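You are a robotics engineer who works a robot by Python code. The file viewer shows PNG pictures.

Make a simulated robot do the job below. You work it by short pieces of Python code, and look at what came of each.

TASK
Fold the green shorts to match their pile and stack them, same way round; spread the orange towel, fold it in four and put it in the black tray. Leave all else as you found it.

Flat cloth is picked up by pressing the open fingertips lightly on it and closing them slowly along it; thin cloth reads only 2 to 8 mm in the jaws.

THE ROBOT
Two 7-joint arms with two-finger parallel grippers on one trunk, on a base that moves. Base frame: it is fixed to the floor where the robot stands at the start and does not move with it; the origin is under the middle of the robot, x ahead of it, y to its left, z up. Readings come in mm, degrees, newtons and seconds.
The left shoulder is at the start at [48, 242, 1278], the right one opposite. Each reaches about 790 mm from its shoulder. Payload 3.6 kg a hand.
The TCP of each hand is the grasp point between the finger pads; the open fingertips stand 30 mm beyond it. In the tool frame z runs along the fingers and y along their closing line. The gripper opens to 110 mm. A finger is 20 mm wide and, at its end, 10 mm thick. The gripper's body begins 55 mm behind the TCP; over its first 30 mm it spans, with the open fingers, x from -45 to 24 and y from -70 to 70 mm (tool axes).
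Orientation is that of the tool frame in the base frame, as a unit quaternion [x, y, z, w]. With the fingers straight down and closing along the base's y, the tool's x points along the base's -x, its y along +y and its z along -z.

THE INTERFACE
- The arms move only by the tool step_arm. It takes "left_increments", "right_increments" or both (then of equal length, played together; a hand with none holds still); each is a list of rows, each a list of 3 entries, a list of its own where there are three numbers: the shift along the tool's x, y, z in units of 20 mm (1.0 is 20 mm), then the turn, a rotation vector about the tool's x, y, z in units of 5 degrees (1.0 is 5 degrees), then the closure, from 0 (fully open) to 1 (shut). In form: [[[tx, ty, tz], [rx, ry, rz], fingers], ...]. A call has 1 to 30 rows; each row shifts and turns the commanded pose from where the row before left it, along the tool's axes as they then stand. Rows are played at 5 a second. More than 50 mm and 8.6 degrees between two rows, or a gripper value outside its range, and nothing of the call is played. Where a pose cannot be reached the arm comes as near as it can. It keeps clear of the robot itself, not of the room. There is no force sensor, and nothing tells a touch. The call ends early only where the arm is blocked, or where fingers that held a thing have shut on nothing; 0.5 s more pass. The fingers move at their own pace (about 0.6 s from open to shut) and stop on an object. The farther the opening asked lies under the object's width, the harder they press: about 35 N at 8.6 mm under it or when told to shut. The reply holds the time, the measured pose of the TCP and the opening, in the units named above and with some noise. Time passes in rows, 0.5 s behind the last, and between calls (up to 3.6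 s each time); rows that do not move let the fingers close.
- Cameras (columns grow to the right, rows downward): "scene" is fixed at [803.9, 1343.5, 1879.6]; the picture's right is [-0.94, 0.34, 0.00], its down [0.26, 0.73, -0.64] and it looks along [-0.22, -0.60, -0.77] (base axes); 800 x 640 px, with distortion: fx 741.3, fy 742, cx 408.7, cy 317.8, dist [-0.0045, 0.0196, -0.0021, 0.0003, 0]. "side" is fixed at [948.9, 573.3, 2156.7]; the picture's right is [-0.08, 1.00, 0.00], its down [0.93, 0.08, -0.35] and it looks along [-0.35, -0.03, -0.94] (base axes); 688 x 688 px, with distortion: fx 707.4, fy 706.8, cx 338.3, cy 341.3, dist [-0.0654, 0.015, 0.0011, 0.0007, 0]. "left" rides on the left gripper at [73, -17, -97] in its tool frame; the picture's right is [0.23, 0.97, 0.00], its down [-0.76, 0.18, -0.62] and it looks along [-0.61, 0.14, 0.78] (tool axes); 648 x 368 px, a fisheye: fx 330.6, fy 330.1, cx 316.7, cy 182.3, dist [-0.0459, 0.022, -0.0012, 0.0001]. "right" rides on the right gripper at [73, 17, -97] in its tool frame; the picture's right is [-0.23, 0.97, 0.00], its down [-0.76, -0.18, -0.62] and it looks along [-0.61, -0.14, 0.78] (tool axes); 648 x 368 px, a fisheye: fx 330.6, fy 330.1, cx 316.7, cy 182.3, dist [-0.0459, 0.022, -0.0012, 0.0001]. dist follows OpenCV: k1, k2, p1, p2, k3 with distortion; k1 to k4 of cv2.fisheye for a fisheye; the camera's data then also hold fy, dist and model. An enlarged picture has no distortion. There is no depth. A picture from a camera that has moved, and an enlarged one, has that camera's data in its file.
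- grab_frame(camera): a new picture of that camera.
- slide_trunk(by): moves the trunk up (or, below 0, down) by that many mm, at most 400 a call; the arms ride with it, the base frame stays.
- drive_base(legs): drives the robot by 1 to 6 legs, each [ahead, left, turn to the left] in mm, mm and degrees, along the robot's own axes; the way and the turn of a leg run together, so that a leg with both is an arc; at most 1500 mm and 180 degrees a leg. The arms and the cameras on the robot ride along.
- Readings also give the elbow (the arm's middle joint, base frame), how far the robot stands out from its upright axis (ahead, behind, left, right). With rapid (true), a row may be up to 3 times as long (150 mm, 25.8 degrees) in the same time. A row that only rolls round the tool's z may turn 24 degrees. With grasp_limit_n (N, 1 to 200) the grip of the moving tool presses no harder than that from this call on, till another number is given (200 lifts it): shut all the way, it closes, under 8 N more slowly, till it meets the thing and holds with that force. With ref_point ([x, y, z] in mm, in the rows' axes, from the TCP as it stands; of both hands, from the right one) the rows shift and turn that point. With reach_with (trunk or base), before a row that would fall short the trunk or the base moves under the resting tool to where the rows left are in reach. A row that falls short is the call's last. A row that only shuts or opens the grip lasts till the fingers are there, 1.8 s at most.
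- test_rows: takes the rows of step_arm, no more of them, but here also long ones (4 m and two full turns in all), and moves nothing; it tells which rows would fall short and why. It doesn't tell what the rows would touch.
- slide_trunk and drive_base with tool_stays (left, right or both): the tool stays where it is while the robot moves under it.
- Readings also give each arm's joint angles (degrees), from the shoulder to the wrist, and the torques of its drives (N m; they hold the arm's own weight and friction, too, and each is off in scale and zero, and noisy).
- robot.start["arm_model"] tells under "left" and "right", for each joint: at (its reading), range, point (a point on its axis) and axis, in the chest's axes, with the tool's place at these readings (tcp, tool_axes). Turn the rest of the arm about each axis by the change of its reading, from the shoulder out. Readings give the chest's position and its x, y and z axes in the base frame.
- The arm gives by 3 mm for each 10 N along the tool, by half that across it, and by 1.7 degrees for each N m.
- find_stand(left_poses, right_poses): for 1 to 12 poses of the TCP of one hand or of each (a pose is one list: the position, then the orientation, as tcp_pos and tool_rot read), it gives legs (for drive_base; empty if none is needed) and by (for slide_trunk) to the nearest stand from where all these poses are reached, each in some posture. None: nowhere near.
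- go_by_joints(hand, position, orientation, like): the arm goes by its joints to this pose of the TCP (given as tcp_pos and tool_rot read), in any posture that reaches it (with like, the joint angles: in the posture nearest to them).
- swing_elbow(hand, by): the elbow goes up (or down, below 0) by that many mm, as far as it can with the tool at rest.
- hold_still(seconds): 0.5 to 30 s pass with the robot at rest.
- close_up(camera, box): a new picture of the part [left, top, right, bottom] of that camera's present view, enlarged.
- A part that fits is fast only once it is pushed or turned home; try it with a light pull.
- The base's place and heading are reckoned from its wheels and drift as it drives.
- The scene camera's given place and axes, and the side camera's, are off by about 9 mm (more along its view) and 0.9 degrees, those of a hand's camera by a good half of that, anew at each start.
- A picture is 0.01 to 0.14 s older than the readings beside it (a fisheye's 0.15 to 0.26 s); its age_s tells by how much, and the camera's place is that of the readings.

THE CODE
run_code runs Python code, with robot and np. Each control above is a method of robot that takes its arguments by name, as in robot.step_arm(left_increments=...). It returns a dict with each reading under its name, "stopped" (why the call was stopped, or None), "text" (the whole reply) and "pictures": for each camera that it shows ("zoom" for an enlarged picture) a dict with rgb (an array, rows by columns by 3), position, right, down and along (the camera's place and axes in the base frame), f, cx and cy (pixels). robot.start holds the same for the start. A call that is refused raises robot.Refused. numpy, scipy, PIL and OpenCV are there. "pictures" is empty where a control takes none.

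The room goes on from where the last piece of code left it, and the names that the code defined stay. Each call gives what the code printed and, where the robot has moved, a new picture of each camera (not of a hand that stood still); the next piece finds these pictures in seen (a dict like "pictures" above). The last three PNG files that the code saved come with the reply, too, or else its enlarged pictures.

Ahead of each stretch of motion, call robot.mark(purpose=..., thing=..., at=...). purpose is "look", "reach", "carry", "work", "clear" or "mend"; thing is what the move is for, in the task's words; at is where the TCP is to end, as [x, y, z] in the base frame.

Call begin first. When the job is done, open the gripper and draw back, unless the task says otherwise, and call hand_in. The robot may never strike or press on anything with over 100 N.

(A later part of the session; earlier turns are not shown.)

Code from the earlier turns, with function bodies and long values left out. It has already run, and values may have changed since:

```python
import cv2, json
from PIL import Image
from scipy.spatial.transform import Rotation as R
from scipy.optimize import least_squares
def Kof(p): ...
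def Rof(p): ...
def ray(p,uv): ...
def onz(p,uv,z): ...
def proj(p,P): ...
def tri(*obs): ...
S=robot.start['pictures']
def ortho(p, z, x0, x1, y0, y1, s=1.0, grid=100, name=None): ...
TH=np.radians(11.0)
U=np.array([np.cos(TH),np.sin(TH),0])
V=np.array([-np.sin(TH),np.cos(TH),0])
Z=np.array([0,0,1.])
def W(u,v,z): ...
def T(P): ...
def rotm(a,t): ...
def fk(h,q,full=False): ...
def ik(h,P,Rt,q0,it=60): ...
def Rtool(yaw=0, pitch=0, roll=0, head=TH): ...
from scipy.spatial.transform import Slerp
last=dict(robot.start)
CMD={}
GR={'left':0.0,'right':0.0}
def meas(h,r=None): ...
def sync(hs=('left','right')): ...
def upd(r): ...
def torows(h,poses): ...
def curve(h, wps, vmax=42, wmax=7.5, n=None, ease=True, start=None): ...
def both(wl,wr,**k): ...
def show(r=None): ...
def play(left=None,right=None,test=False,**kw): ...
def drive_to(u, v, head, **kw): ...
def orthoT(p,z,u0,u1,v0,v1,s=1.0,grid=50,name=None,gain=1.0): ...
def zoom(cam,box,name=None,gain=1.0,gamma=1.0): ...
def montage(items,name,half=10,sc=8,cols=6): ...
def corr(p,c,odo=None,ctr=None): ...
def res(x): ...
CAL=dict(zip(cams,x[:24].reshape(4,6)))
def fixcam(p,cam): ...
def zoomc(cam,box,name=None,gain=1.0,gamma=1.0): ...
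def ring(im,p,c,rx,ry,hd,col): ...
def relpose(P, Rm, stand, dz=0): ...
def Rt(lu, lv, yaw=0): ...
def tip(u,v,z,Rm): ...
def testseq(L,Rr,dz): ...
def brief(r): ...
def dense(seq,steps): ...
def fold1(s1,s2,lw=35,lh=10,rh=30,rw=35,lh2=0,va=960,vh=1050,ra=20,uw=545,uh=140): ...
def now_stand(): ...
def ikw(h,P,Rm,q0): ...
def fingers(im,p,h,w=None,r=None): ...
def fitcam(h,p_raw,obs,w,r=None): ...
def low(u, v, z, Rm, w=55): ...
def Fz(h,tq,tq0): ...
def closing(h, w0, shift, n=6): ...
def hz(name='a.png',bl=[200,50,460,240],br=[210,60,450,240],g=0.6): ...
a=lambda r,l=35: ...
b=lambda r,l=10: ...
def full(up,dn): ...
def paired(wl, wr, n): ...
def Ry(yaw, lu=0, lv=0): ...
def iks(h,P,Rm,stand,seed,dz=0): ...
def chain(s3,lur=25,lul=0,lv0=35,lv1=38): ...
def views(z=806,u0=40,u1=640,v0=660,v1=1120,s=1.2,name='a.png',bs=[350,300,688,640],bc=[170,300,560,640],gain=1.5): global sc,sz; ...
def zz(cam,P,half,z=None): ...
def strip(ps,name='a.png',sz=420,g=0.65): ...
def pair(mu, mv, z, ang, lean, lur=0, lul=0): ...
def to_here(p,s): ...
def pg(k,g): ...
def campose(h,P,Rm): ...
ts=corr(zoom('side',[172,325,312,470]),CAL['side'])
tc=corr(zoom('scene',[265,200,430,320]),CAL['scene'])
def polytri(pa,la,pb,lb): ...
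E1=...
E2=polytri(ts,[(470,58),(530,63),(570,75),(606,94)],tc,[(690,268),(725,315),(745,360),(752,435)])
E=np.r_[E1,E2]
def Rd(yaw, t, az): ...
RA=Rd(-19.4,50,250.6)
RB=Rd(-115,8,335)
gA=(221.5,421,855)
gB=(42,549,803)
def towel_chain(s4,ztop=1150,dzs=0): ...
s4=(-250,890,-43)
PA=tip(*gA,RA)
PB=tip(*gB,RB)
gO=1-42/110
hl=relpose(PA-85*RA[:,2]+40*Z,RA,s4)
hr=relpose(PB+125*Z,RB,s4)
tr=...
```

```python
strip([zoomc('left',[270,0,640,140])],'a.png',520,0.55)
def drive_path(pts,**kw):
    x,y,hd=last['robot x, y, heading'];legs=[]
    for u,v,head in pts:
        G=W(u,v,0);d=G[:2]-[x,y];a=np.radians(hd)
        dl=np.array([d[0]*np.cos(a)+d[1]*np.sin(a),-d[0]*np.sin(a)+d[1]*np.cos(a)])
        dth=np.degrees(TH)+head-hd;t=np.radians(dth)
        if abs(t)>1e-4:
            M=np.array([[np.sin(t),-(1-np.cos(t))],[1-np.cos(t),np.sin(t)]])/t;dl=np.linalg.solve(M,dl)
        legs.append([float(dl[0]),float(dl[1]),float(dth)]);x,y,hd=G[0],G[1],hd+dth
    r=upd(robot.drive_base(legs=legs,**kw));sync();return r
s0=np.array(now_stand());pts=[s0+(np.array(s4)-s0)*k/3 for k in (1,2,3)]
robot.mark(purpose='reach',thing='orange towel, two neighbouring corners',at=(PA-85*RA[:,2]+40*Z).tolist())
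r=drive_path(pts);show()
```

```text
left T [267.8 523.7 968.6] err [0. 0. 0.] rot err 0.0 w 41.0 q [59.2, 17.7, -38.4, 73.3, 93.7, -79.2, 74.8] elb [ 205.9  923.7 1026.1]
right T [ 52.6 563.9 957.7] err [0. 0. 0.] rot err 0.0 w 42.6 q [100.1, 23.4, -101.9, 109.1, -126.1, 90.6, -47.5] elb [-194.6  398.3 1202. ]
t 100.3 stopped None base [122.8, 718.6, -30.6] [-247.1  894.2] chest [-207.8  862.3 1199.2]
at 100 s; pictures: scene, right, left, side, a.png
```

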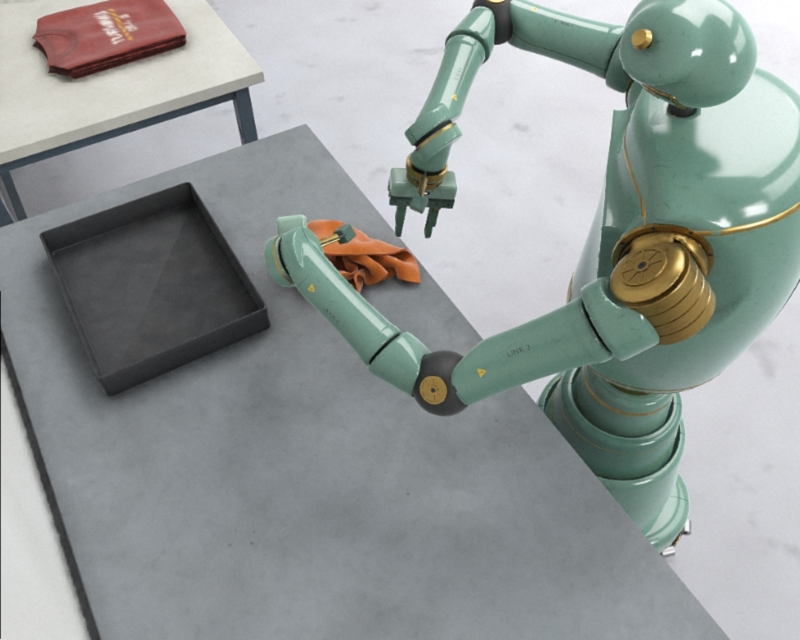

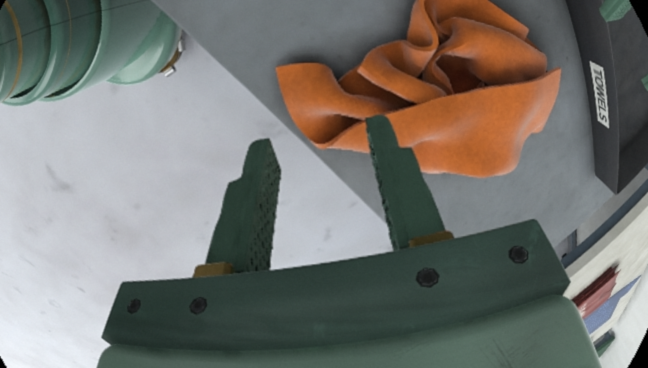

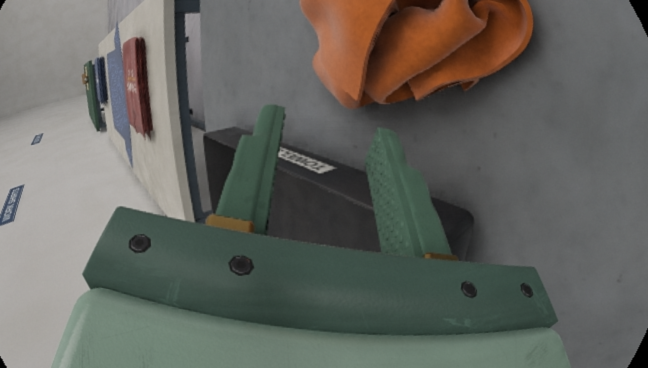

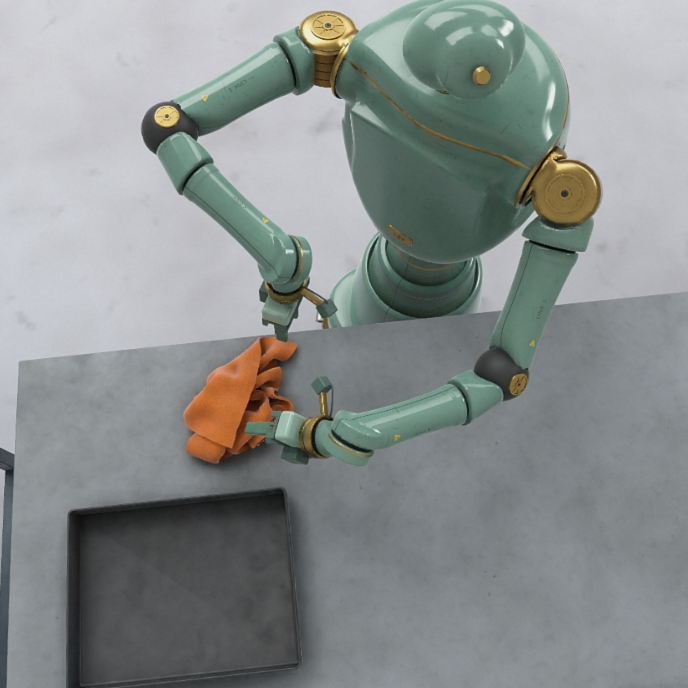

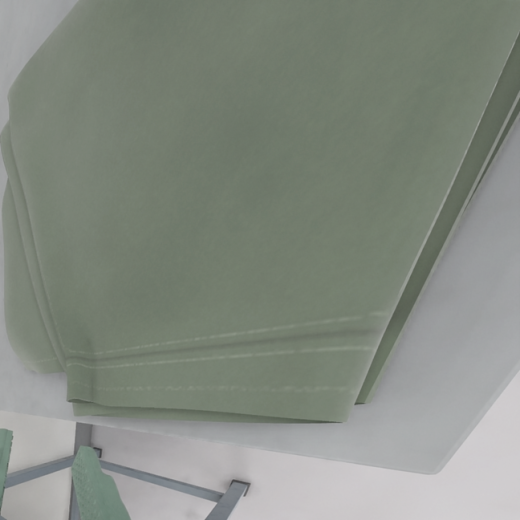

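```python
S7=dict(seen)
la=zoomc('left',[290,0,480,130]);rb=zoomc('right',[260,20,420,170]);ra=zoomc('right',[480,20,590,140])
strip([la,rb],'a.png',648,0.8);strip([ra],'b.png',400,0.8)
print('B by right',T(onz(fixcam(S7['right'],'right'),(276,68),803)))
print('A by right',T(onz(fixcam(S7['right'],'right'),(560,69),855)))
print('A by left',T(onz(fixcam(S7['left'],'left'),(361,108),855)))
```

```text
B by right [ 45.2 573.4 803. ]
A by right [253.2 448.2 855. ]
A by left [269.1 440.3 855. ]
at 100 s; pictures: a.png, b.png
```

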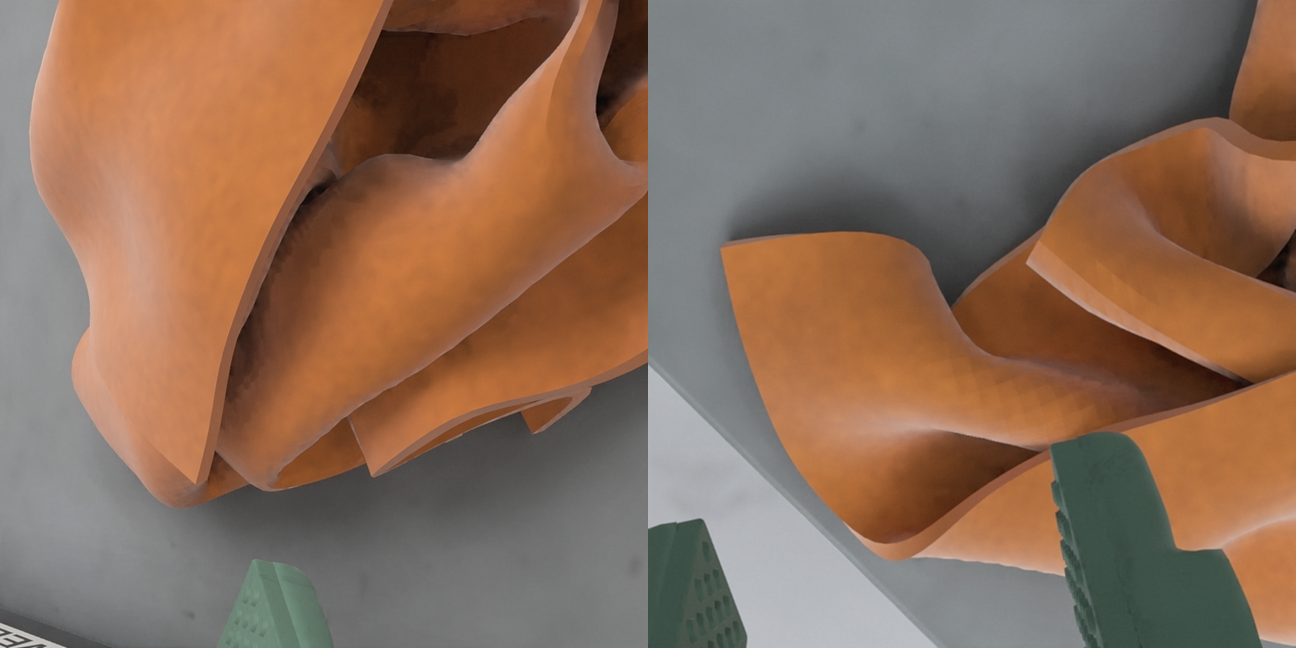

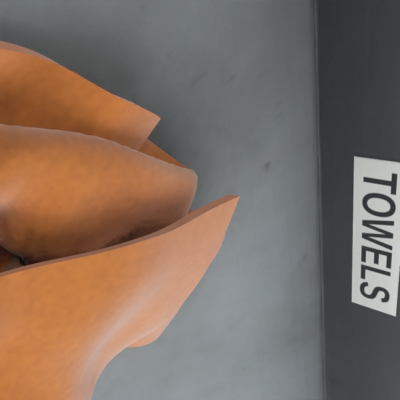

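```python
KN={'A':W(246.9,432.9,855.1),'B':W(37.1,569.7,801.5),'C':W(87.8,533,822.2),'D':W(232.5,499.3,802.7)}
ob=[('left',la,'A',(198,484)),('left',la,'D',(534,433)),('right',rb,'B',(73,249)),('right',rb,'C',(378,264)),('right',ra,'A',(238*1.62,197*1.62))]
ODOC=last['robot x, y, heading'][:2]
def f(x):
    e=[]
    for h,p,k_,uv in ob:
        q=corr(p,np.zeros(6),x[:3],ODOC);q['position']=q['position']+(x[3:6] if h=='left' else x[6:9])
        d=ray(q,uv)[0];w=KN[k_]-q['position'];e+=list((w-d*(w@d))/1.0)
    return np.r_[e,x[:3]/[15,15,1.0],x[3:]/2.5]
s=least_squares(f,np.zeros(9));print(np.round(s.x,2),np.round(s.fun,1));ODO=s.x[:3].copy();HOFF={'left':s.x[3:6],'right':s.x[6:9]}
def f2r(P,h=None):
    # fixed-camera place -> place in the robot's present reckoning
    Rz=R.from_euler('z',-ODO[2],degrees=True).as_matrix();c=np.array([ODOC[0],ODOC[1],0.])
    return Rz@(np.array(P)-(HOFF[h] if h else 0)-c-[ODO[0],ODO[1],0])+c
print('A',T(f2r(KN['A'],'left')),'B',T(f2r(KN['B'],'right')),'C',T(f2r(KN['C'],'right')))
for nm,u1,u2 in (('fold end',(325,608),(113,375)),('fold end top',(332,580),(128,372))):
    X,e=tri((ts,u1),(tc,u2));print(nm,T(X),e)
X,e=tri((la,(274,486)),(ra,(196*1.62,173*1.62)));print('fold tip by hands',T(X),e)
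X,e=tri((la,(198,484)),(ra,(238*1.62,197*1.62)));print('A by hands',T(X),e)
```

```text
[ 0.8 10.7 -2.  -2.8  1.8 -1.5  2.9 -1.5  4.1] [-0.7 -0.2 -0.1  0.3  0.5 -0.1 -1.  -0.6  0.3  1.5  1.4 -0.4 -0.  -1.   0.8  0.1  0.7 -2.  -1.1  0.7 -0.6  1.1 -0.6  1.6]
A [263.  438.1 856.6] B [ 43.4 571.5 797.4] C [ 95.4 536.6 818.1]
fold end [253.  439.5 830.4] [0.0, 0.0]
fold end top [245.3 443.1 833.1] [2.6, 2.6]
fold tip by hands [269.1 437.3 817.4] [1.8, 1.8]
A by hands [267.5 429.6 840.9] [3.7, 3.7]
at 100 s; pictures: none, as the robot has not moved
```

```python
for uv,z in (((73,249),801),((100,350),803),((135,440),806),((210,232),812),((270,250),812)): print(uv,T(onz(rb,uv,z)))
RA=Rd(-17.4,50,252.6);RB=Rd(-110,8,340)
PA=tip(239.5,422.5,856,RA)
eB=np.array([44.5,572.5]);dS=np.array([np.cos(np.radians(250)),np.sin(np.radians(250))]);nB=np.array([np.cos(np.radians(340)),np.sin(np.radians(340))])
cB=eB+15*dS+15*nB;print('cB',cB)
gO=1-40/110
robot.mark(purpose='reach',thing='orange towel, two neighbouring corners',at=PA.tolist())
tr=both([(PA-75*RA[:,2]+8*Z,RA,gO),(PA-38*RA[:,2],RA,gO)],[(tip(cB[0],cB[1],860,RB),RB,gO),(tip(cB[0],cB[1],825,RB),RB,gO)],vmax=25)
r=play(**tr);show()
la=zoomc('left',[220,0,460,200]);rb=zoomc('right',[210,20,450,220]);strip([la,rb],'a.png',560,0.8)
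```

```text
(73, 249) [ 45.1 572.8 801. ]
(100, 350) [ 35.6 553.3 803. ]
(135, 440) [ 28.5 533.  806. ]
(210, 232) [ 70.3 560.5 812. ]
(270, 250) [ 77.8 549.7 812. ]
cB [ 53.5 553.3]
left T [255.3 472.6 900.6] err [0.2 0.4 0.9] rot err 0.3 w 41.0 q [59.8, 6.3, -38.9, 53.0, 87.9, -68.7, 59.7] elb [ 172.3  871.2 1023. ]
right T [ 49.2 555.3 854.1] err [-0.4  0.6 -0.6] rot err 0.1 w 39.6 q [88.9, 22.6, -108.0, 102.7, -133.8, 80.0, -47.8] elb [-195.6  403.6 1142. ]
t 102.0 stopped None base [122.8, 718.7, -30.5] [-247.1  894.3] chest [-207.6  862.8 1199.6]
at 102 s; pictures: scene, right, left, side, a.png
```

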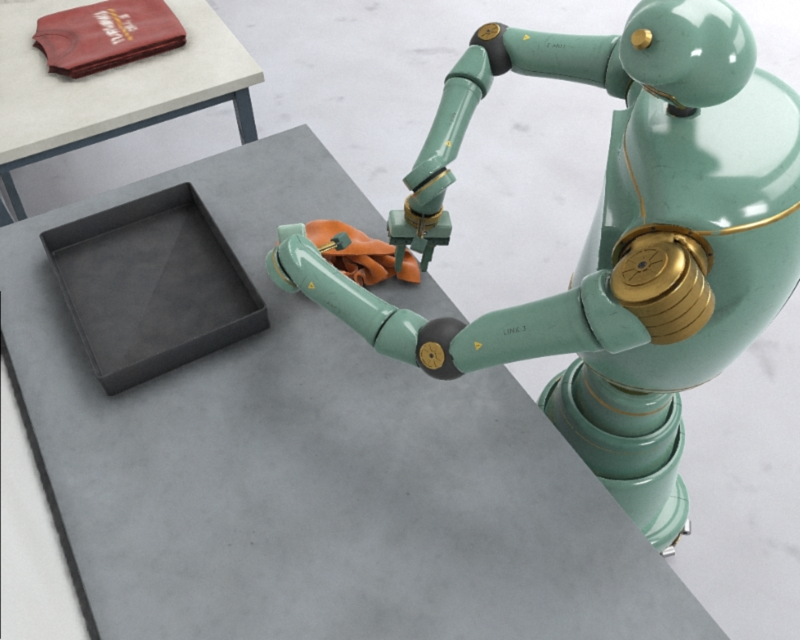

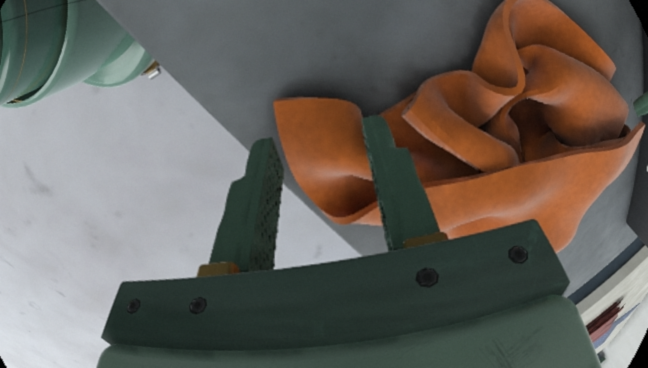

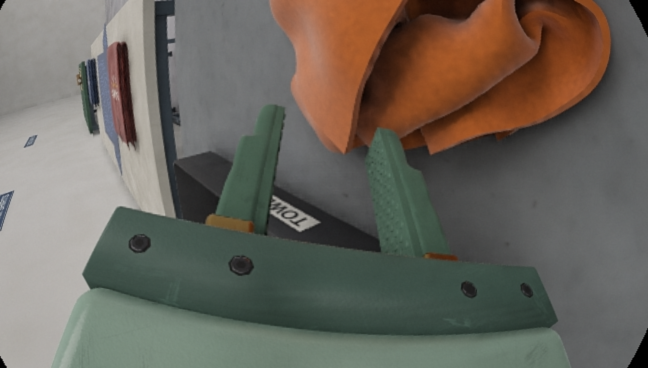

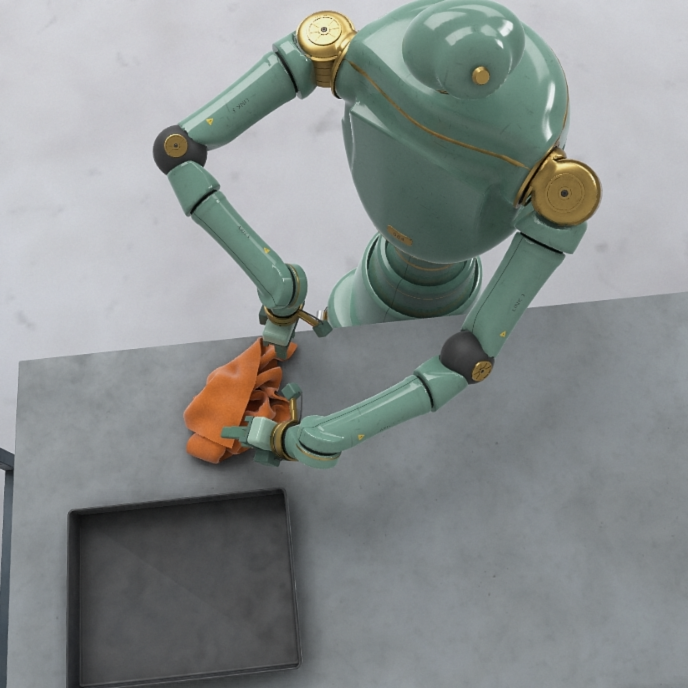

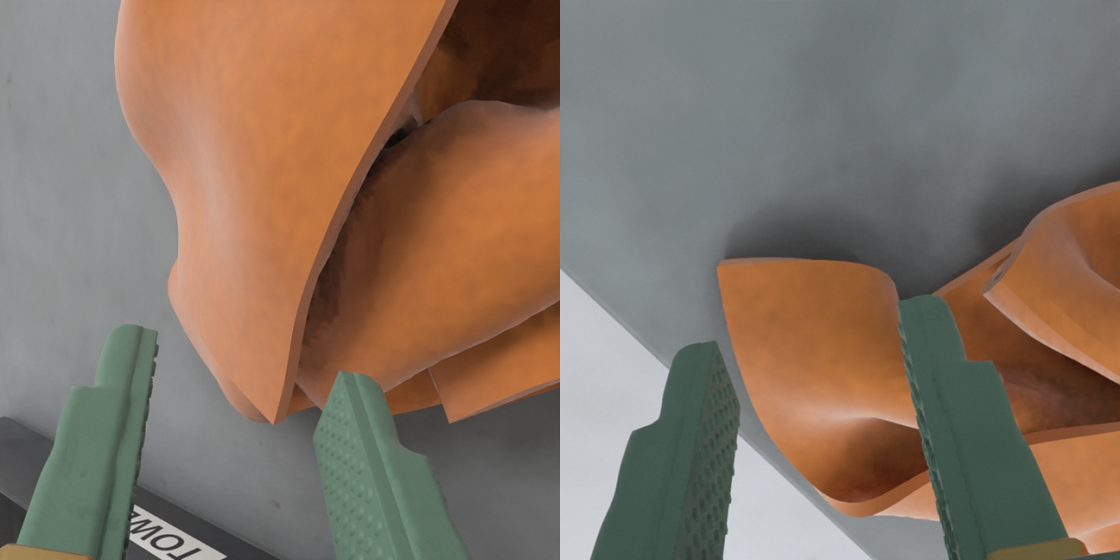

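```python
k=648/560
XA,e=tri((la,np.array((274,423))*k),(fixcam(S7['left'],'left'),(359.7,107.7)));print('A',T(XA),e,'in final tool frame',RA.T@(XA-PA))
la0=dict(fixcam(S7['left'],'left'));
print('ray hits at z', [T(onz(la,np.array((274,423))*k,z)) for z in (848,856,864)])
XB,e=tri((rb,np.array((718-560,264))*k),(fixcam(S7['right'],'right'),(276.3,68)));print('B',T(XB),e)
print([T(onz(rb,np.array(uv)*k,z)) for uv,z in (((158,264),803),((175,380),805),((320,268),815),((338,295),812))])
strip([zz('side',W(245,440,855),40),zz('scene',W(45,560,810),40)],'a.png',480,0.8)
```

```text
A [273.2 424.7 839.6] [1.1, 1.1] in final tool frame [-31.5  20.4  31.2]
ray hits at z [array([269.2, 430.8, 848. ]), array([265.2, 438. , 856. ]), array([261.3, 445.2, 864. ])]
B [ 39.5 565.8 770.2] [0.8, 0.8]
[array([ 45.9, 577.3, 803. ]), array([ 30.3, 550.6, 805. ]), array([ 76.7, 558.8, 815. ]), array([ 76.8, 548.8, 812. ])]
at 102 s; pictures: a.png
```

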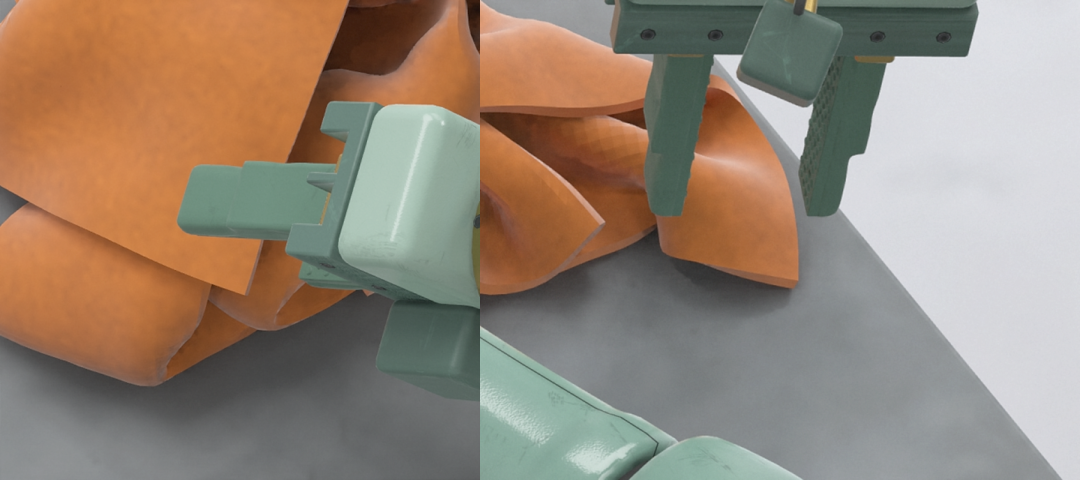

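```python
def ov(p,h):
    im=np.clip(255*(p['rgb']/255.)**0.8,0,255).astype(np.uint8).copy();P,Rm=meas(h);w=last[h+'_grip_width']
    for s in (1,-1):
        for z in (30,10):
            pts=np.array([[-10,s*w/2,z],[10,s*w/2,z],[10,s*(w/2+10),z],[-10,s*(w/2+10),z]])@Rm.T+P
            cv2.polylines(im,[proj(p,pts).round().astype(np.int32)],True,(255,0,0) if z==30 else (0,0,255),1)
    return cv2.resize(im,(int(470*im.shape[1]/im.shape[0]),470),interpolation=cv2.INTER_AREA)
p1=zz('side',W(245,440,865),35);p2=zz('scene',W(50,555,825),35);p3=zz('side',W(50,555,825),35)
Image.fromarray(np.hstack([ov(p1,'left'),ov(p2,'right'),ov(p3,'right')])).save('a.png')
Xc=tri((ts,(395,583)),(tc,(167,424)));print('CD fold tip',T(Xc[0]),Xc[1])
for nm,X,uv in (('A',KN['A'],(274,423)),('CDtip',Xc[0],(449,421))):
    print(nm,proj(la,f2r(X,'left'))/k,uv)
```

```text
CD fold tip [243.9 467.1 822.7] [0.4, 0.4]
A [273.2 416.1] (274, 423)
CDtip [447.8 411.9] (449, 421)
at 102 s; pictures: a.png
```

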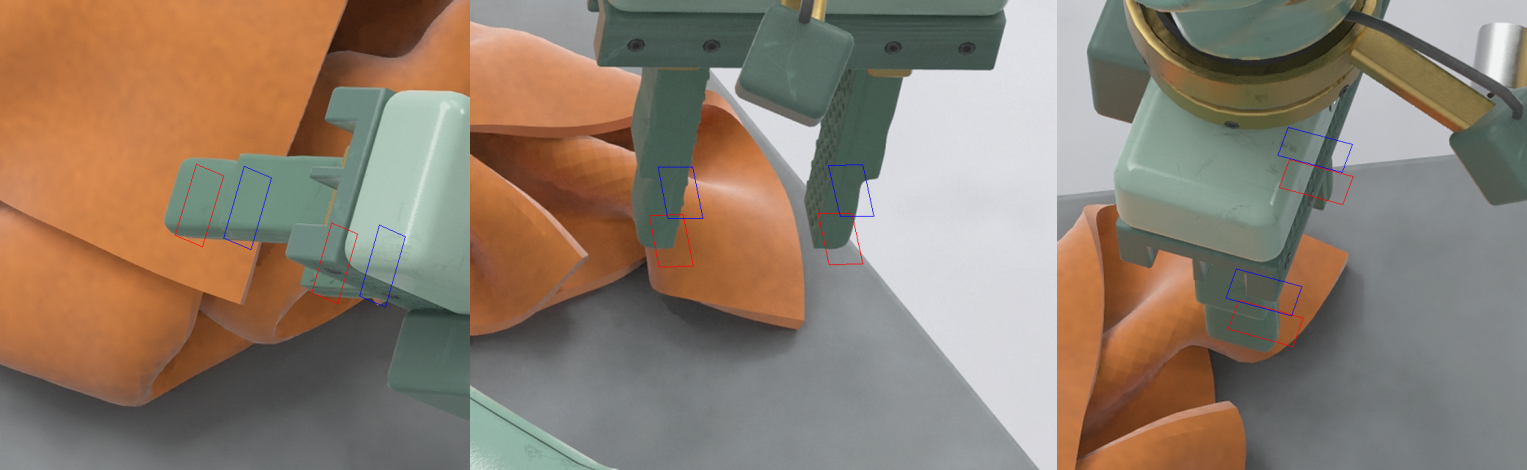

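```python
PA=tip(241,420,853.5,RA);gB_=1-34/110
cB=np.array([45.9,577.3])+17*dS+12*nB;print(cB)
tq0={h:last[h+'_joint torques'] for h in GR}
robot.mark(purpose='reach',thing='orange towel, two neighbouring corners',at=PA.tolist())
P0=CMD['left'][0]
r=play(left=[(P0+(PA-P0)*t,RA,gO) for t in (.2,.45,.7,.9,1)],right=[(tip(cB[0],cB[1],z,RB),RB,gB_) for z in (818,811,805,801,799)]);show()
print({h:round(Fz(h,last[h+'_joint torques'],tq0[h]),1) for h in GR})
la=zoomc('left',[220,20,460,220]);rb=zoomc('right',[210,40,450,240]);strip([la,rb],'a.png',560,0.8)
```

```text
[ 51.4 557.2]
left T [247.  442.9 873.7] err [-0.8  1.   0.9] rot err 0.4 w 41.0 q [64.1, -2.1, -37.3, 34.5, 88.0, -62.7, 47.3] elb [ 151.3  830.5 1043. ]
right T [ 47.9 558.8 830.7] err [0.5 0.2 2. ] rot err 0.1 w 33.5 q [86.2, 21.6, -109.0, 100.7, -135.8, 78.0, -46.7] elb [-193.6  408.4 1127.1]
t 103.2 stopped None base [122.8, 718.7, -30.5] [-247.1  894.3] chest [-207.9  863.  1199.7]
{'left': -1.4, 'right': 6.0}
at 103 s; pictures: scene, right, left, side, a.png
```

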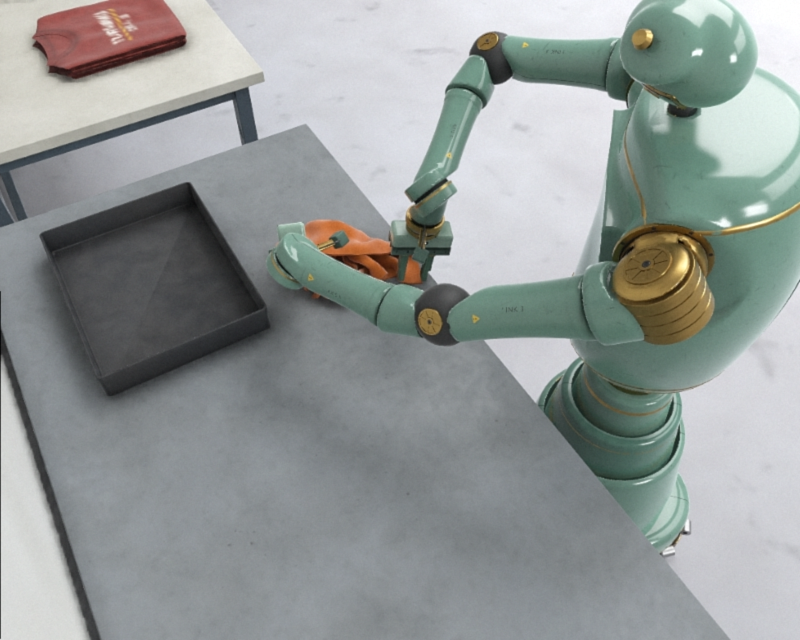

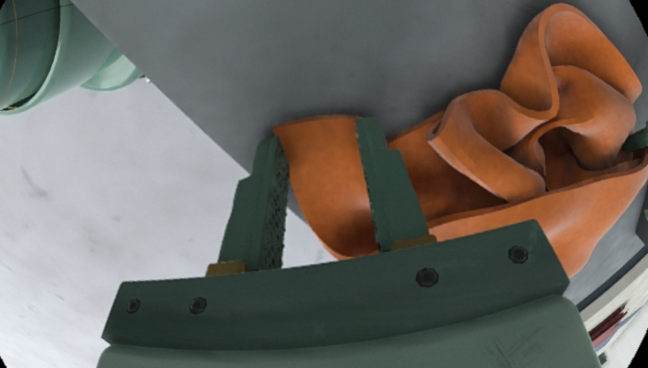

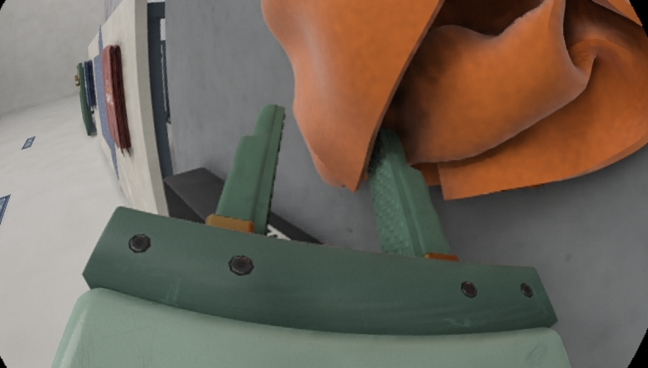

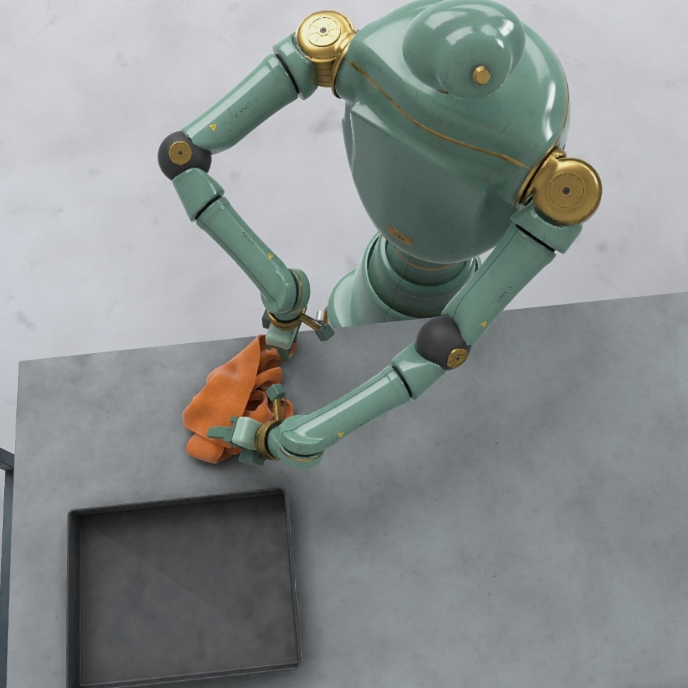

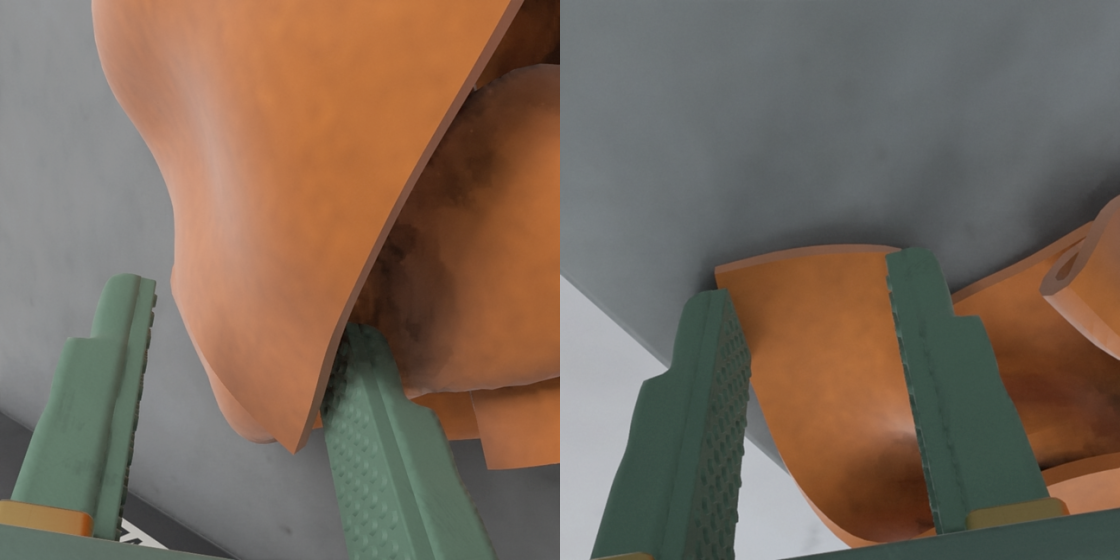

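```python
P,Rm=meas('left')
for z in (840,848,856,862):
    X=onz(la,np.array((295,452))*k,z);print(z,T(X),Rm.T@(X-P))
X,e=tri((la,np.array((295,452))*k),(fixcam(S7['left'],'left'),(359.7,107.7)));print(T(X),e,Rm.T@(X-P))
p1=zz('side',W(245,440,865),35);Image.fromarray(ov(p1,'left')).save('a.png')
```

```text
840 [269.9 426.1 840. ] [-27.1  19.8  28.6]
848 [264.8 432.7 848. ] [-20.1  16.7  19.8]
856 [259.6 439.3 856. ] [-13.2  13.7  11.1]
862 [255.7 444.3 862. ] [-7.9 11.4  4.5]
[275.5 419.1 831.4] [0.1, 0.1] [-34.6  23.1  37.9]
at 103 s; pictures: a.png
```

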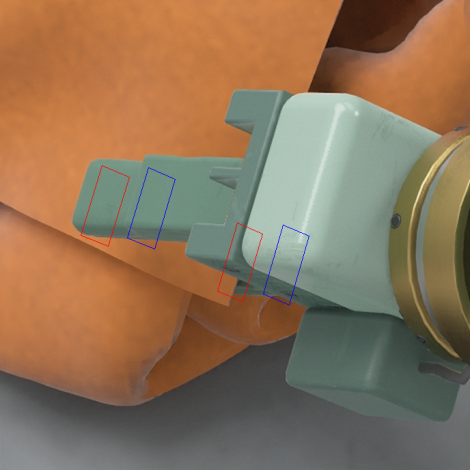

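```python
robot.mark(purpose='work',thing='orange towel, pinch two corners',at=(PA+6*RA[:,2]).tolist())
nB3=nB[0]*U+nB[1]*V
r=play(left=closing('left',40,6*RA[:,2],n=4),right=closing('right',34,4*nB3-1.5*Z,n=4));show()
la=zoomc('left',[220,20,460,220]);rb=zoomc('right',[210,40,450,240]);strip([la,rb],'a.png',560,0.8)
```

```text
left T [246.3 438.8 869.4] err [-0.2  1.2  0.5] rot err 0.2 w 7.2 q [65.0, -3.4, -36.9, 31.2, 88.0, -61.4, 44.6] elb [ 147.7  822.7 1048. ]
right T [ 51.  558.4 828.6] err [-0.2  1.1  1.4] rot err 0.3 w 0.0 q [86.0, 21.1, -109.1, 99.9, -135.9, 77.8, -46.8] elb [-191.3  410.  1126. ]
t 104.9 stopped None base [122.8, 718.7, -30.5] [-247.1  894.3] chest [-207.8  863.  1199.6]
at 105 s; pictures: scene, right, left, side, a.png
```

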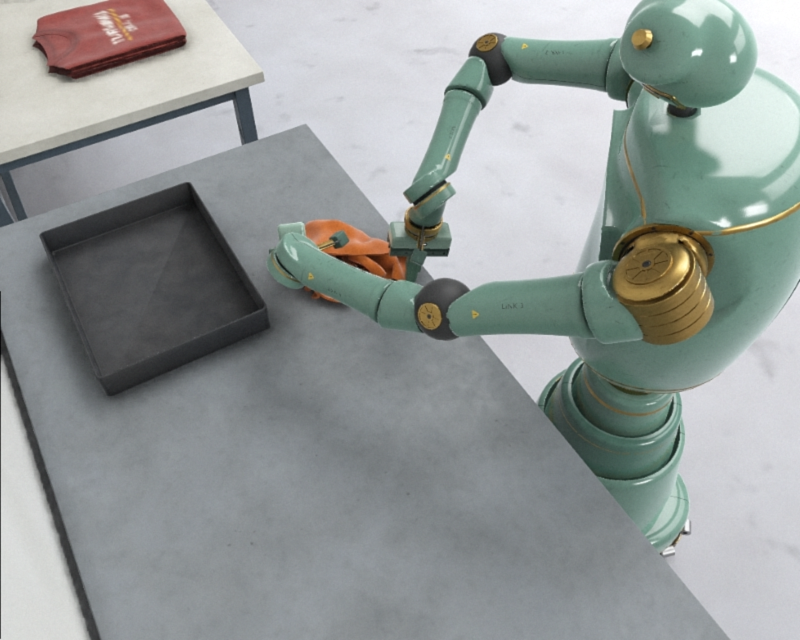

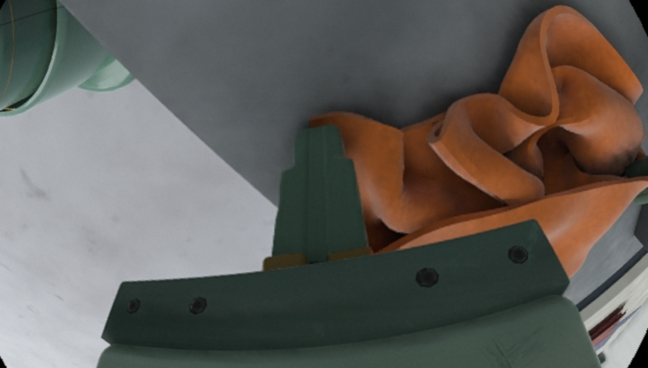

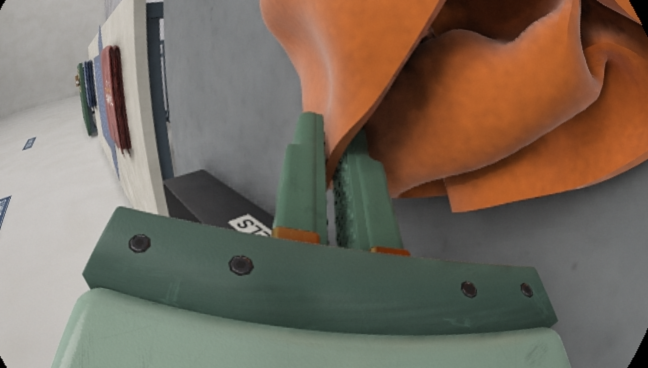

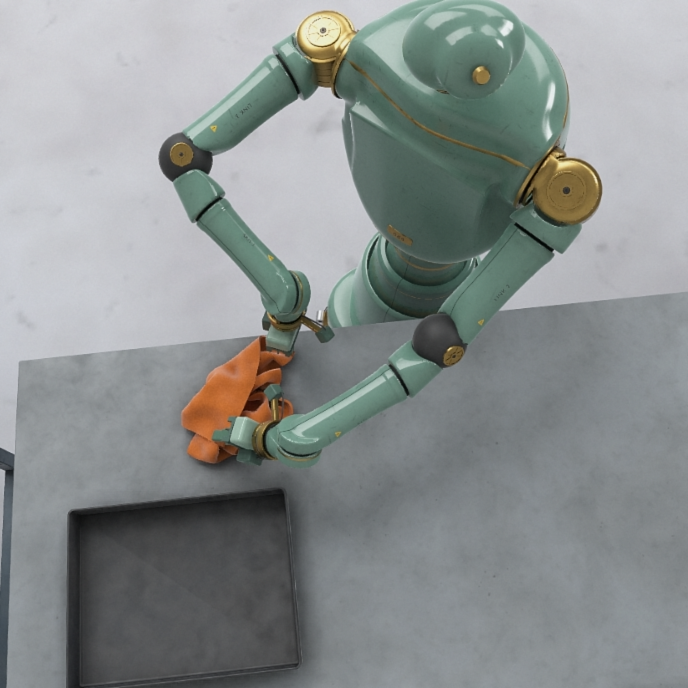

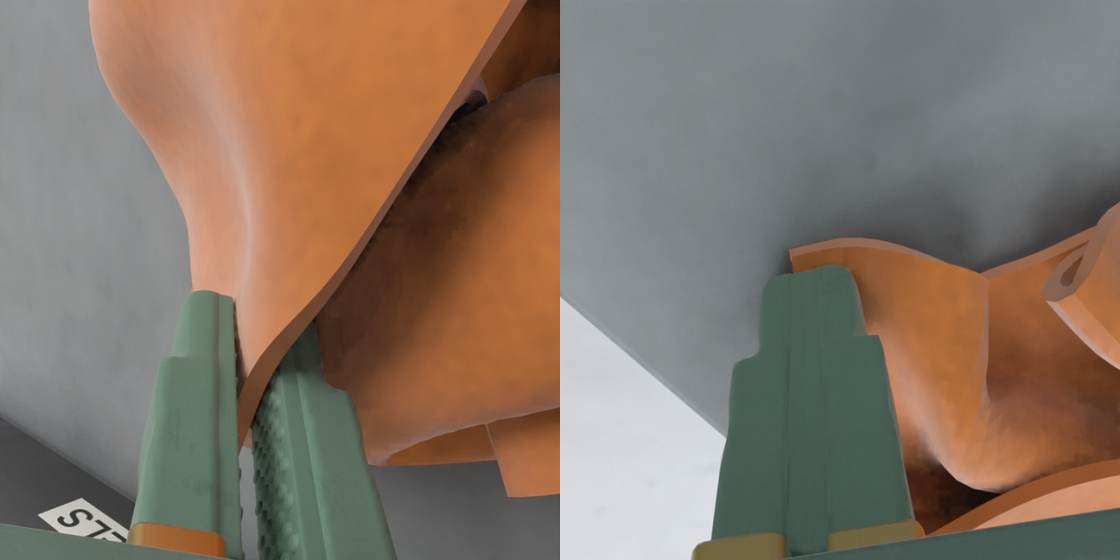

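```python
RB=Ry(-110);g4=1-50/110
robot.mark(purpose='mend',thing='orange towel, missed corner',at=tip(66,552,835,RB).tolist())
r=play(right=curve('right',[(tip(57,556,815,Rd(-110,6,340)),Rd(-110,6,340),0.9),(tip(66,552,838,RB),RB,g4)],vmax=15));show()
rb=zoomc('right',[210,20,450,220]);p2=zz('scene',W(60,550,810),40);p3=zz('side',W(60,550,810),40);strip([rb,p2,p3],'a.png',480,0.8)
```

```text
left T [246.5 438.4 869.2] err [-0.   0.9  0.3] rot err 0.2 w 7.2 q [65.0, -3.4, -36.9, 31.2, 88.0, -61.4, 44.7] elb [ 147.7  822.7 1048. ]
right T [ 66.  552.5 867.7] err [ 0.   0.5 -0.3] rot err 0.4 w 50.1 q [90.9, 18.0, -106.6, 93.0, -122.5, 84.9, -58.6] elb [-173.7  416.9 1152. ]
t 106.3 stopped None base [122.8, 718.6, -30.5] [-247.1  894.2] chest [-207.5  862.7 1199.5]
at 106 s; pictures: scene, right, side, a.png
```

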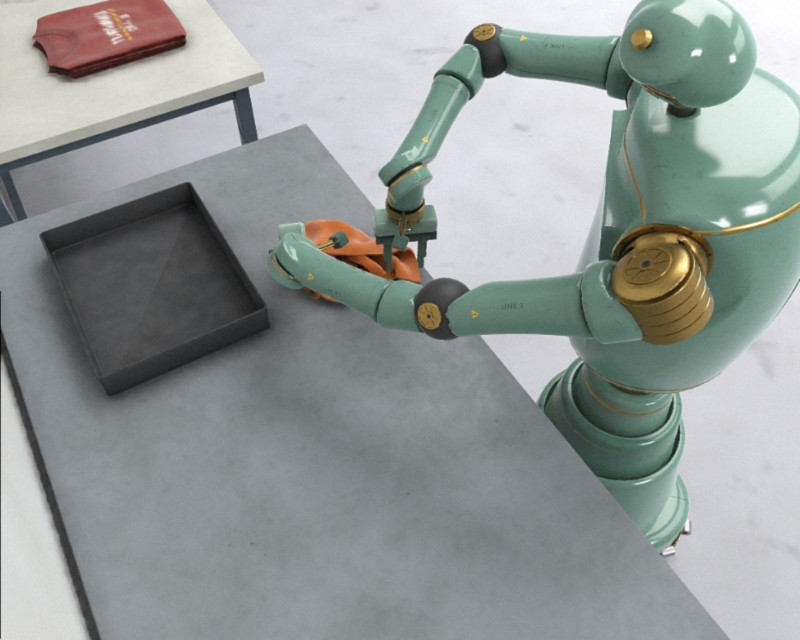

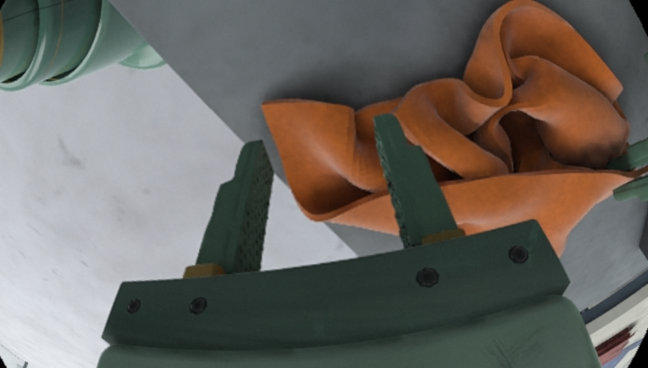

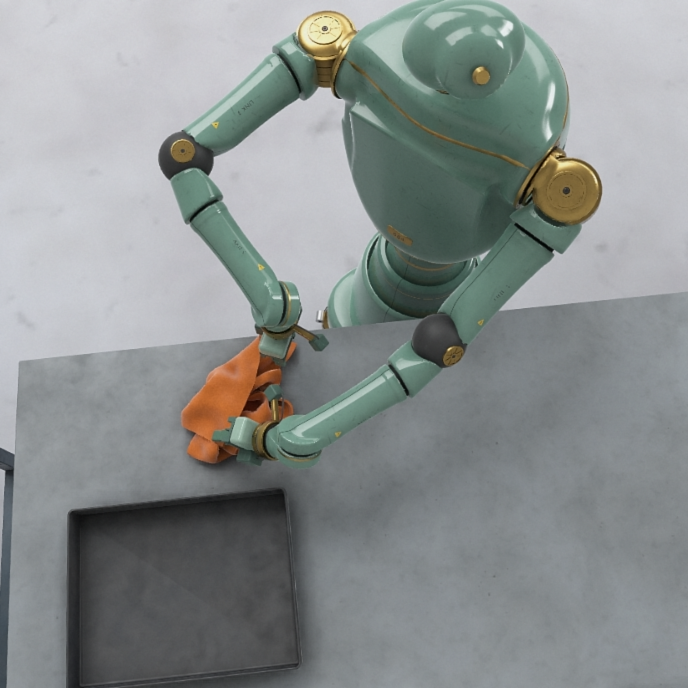

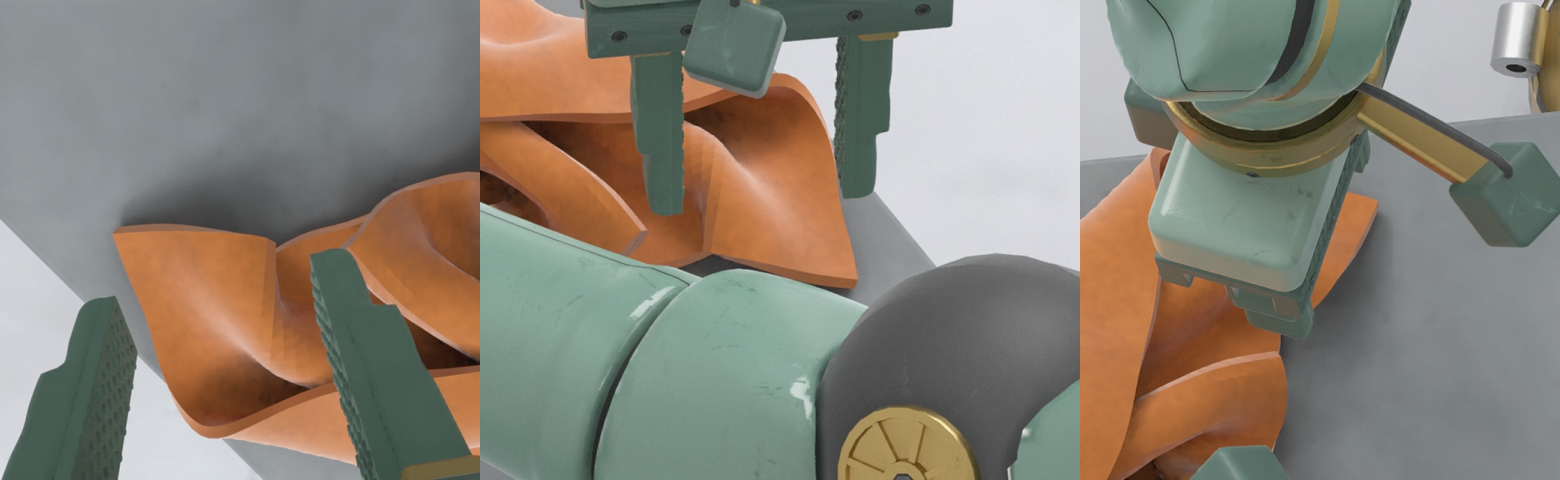

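```python
k3=648/480
B_=T(onz(rb,np.array((114,232))*k3,802));print('B',B_)
def sn(X): d=T(X)[:2]-B_[:2];return round(d@dS,1),round(d@nB,1)
for nm,uv,z in (('edge',(150,325),805),('crest front',(274,240),810),('crest back',(278,360),815),('valley',(278,248),801),('C',(348,250),818)): print(nm,sn(onz(rb,np.array(uv)*k3,z)))
X,e=tri((p2,(np.array((857,281))-[480,0])*p2['rgb'].shape[0]/480),(p3,(np.array((1378,200))-[1080,0])*688/480));print('fixed B',T(X),e)
```

```text
B [ 43.8 574.4 802. ]
edge (np.float64(33.4), np.float64(1.3))
crest front (np.float64(10.6), np.float64(47.0))
crest back (np.float64(50.9), np.float64(41.0))
valley (np.float64(17.9), np.float64(48.0))
C (np.float64(14.8), np.float64(66.7))
fixed B [ 43.3 568.9 801.7] [0.1, 0.1]
at 106 s; pictures: none, as the robot has not moved
```

```python
RB=Rd(-108,2,342);g4=1-54/110
cB=B_[:2]+19*dS+23*nB
tq0={h:last[h+'_joint torques'] for h in GR}
robot.mark(purpose='mend',thing='orange towel, missed corner',at=tip(cB[0],cB[1],798,RB).tolist())
r=play(right=[(tip(cB[0],cB[1],z,RB),RB,g4) for z in (826,814,806,801,798)]);show();print(Fz('right',last['right_joint torques'],tq0['right']))
rb0=zoomc('right',[210,40,450,240])
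r=play(right=closing('right',54,-3*nB3-0.5*Z,n=6));show()
strip([rb0,zoomc('right',[210,40,450,240])],'a.png',520,0.8)
```

```text
left T [246.5 438.4 869.4] err [-0.   0.9  0.5] rot err 0.2 w 7.2 q [65.0, -3.4, -36.9, 31.2, 88.0, -61.4, 44.7] elb [ 147.7  822.7 1048. ]
right T [ 58.5 549.6 829.4] err [0.5 0.7 1.4] rot err 0.1 w 54.0 q [86.9, 18.6, -108.7, 92.4, -126.4, 79.9, -57.9] elb [-178.8  416.8 1130. ]
t 107.5 stopped None base [122.8, 718.6, -30.5] [-247.1  894.2] chest [-207.6  862.9 1199.6]
4.846358076648774
left T [246.4 438.4 869.4] err [-0.1  0.9  0.5] rot err 0.2 w 7.2 q [65.0, -3.4, -36.9, 31.2, 88.0, -61.4, 44.7] elb [ 147.7  822.7 1048. ]
right T [ 56.3 550.4 828.3] err [1.1 0.4 0.8] rot err 0.3 w 6.8 q [86.9, 18.9, -108.9, 93.2, -127.1, 79.6, -57.0] elb [-181.   416.3 1129.9]
t 115.3 stopped None base [122.8, 718.6, -30.5] [-247.1  894.2] chest [-207.7  862.9 1199.6]
at 115 s; pictures: scene, right, side, a.png
```

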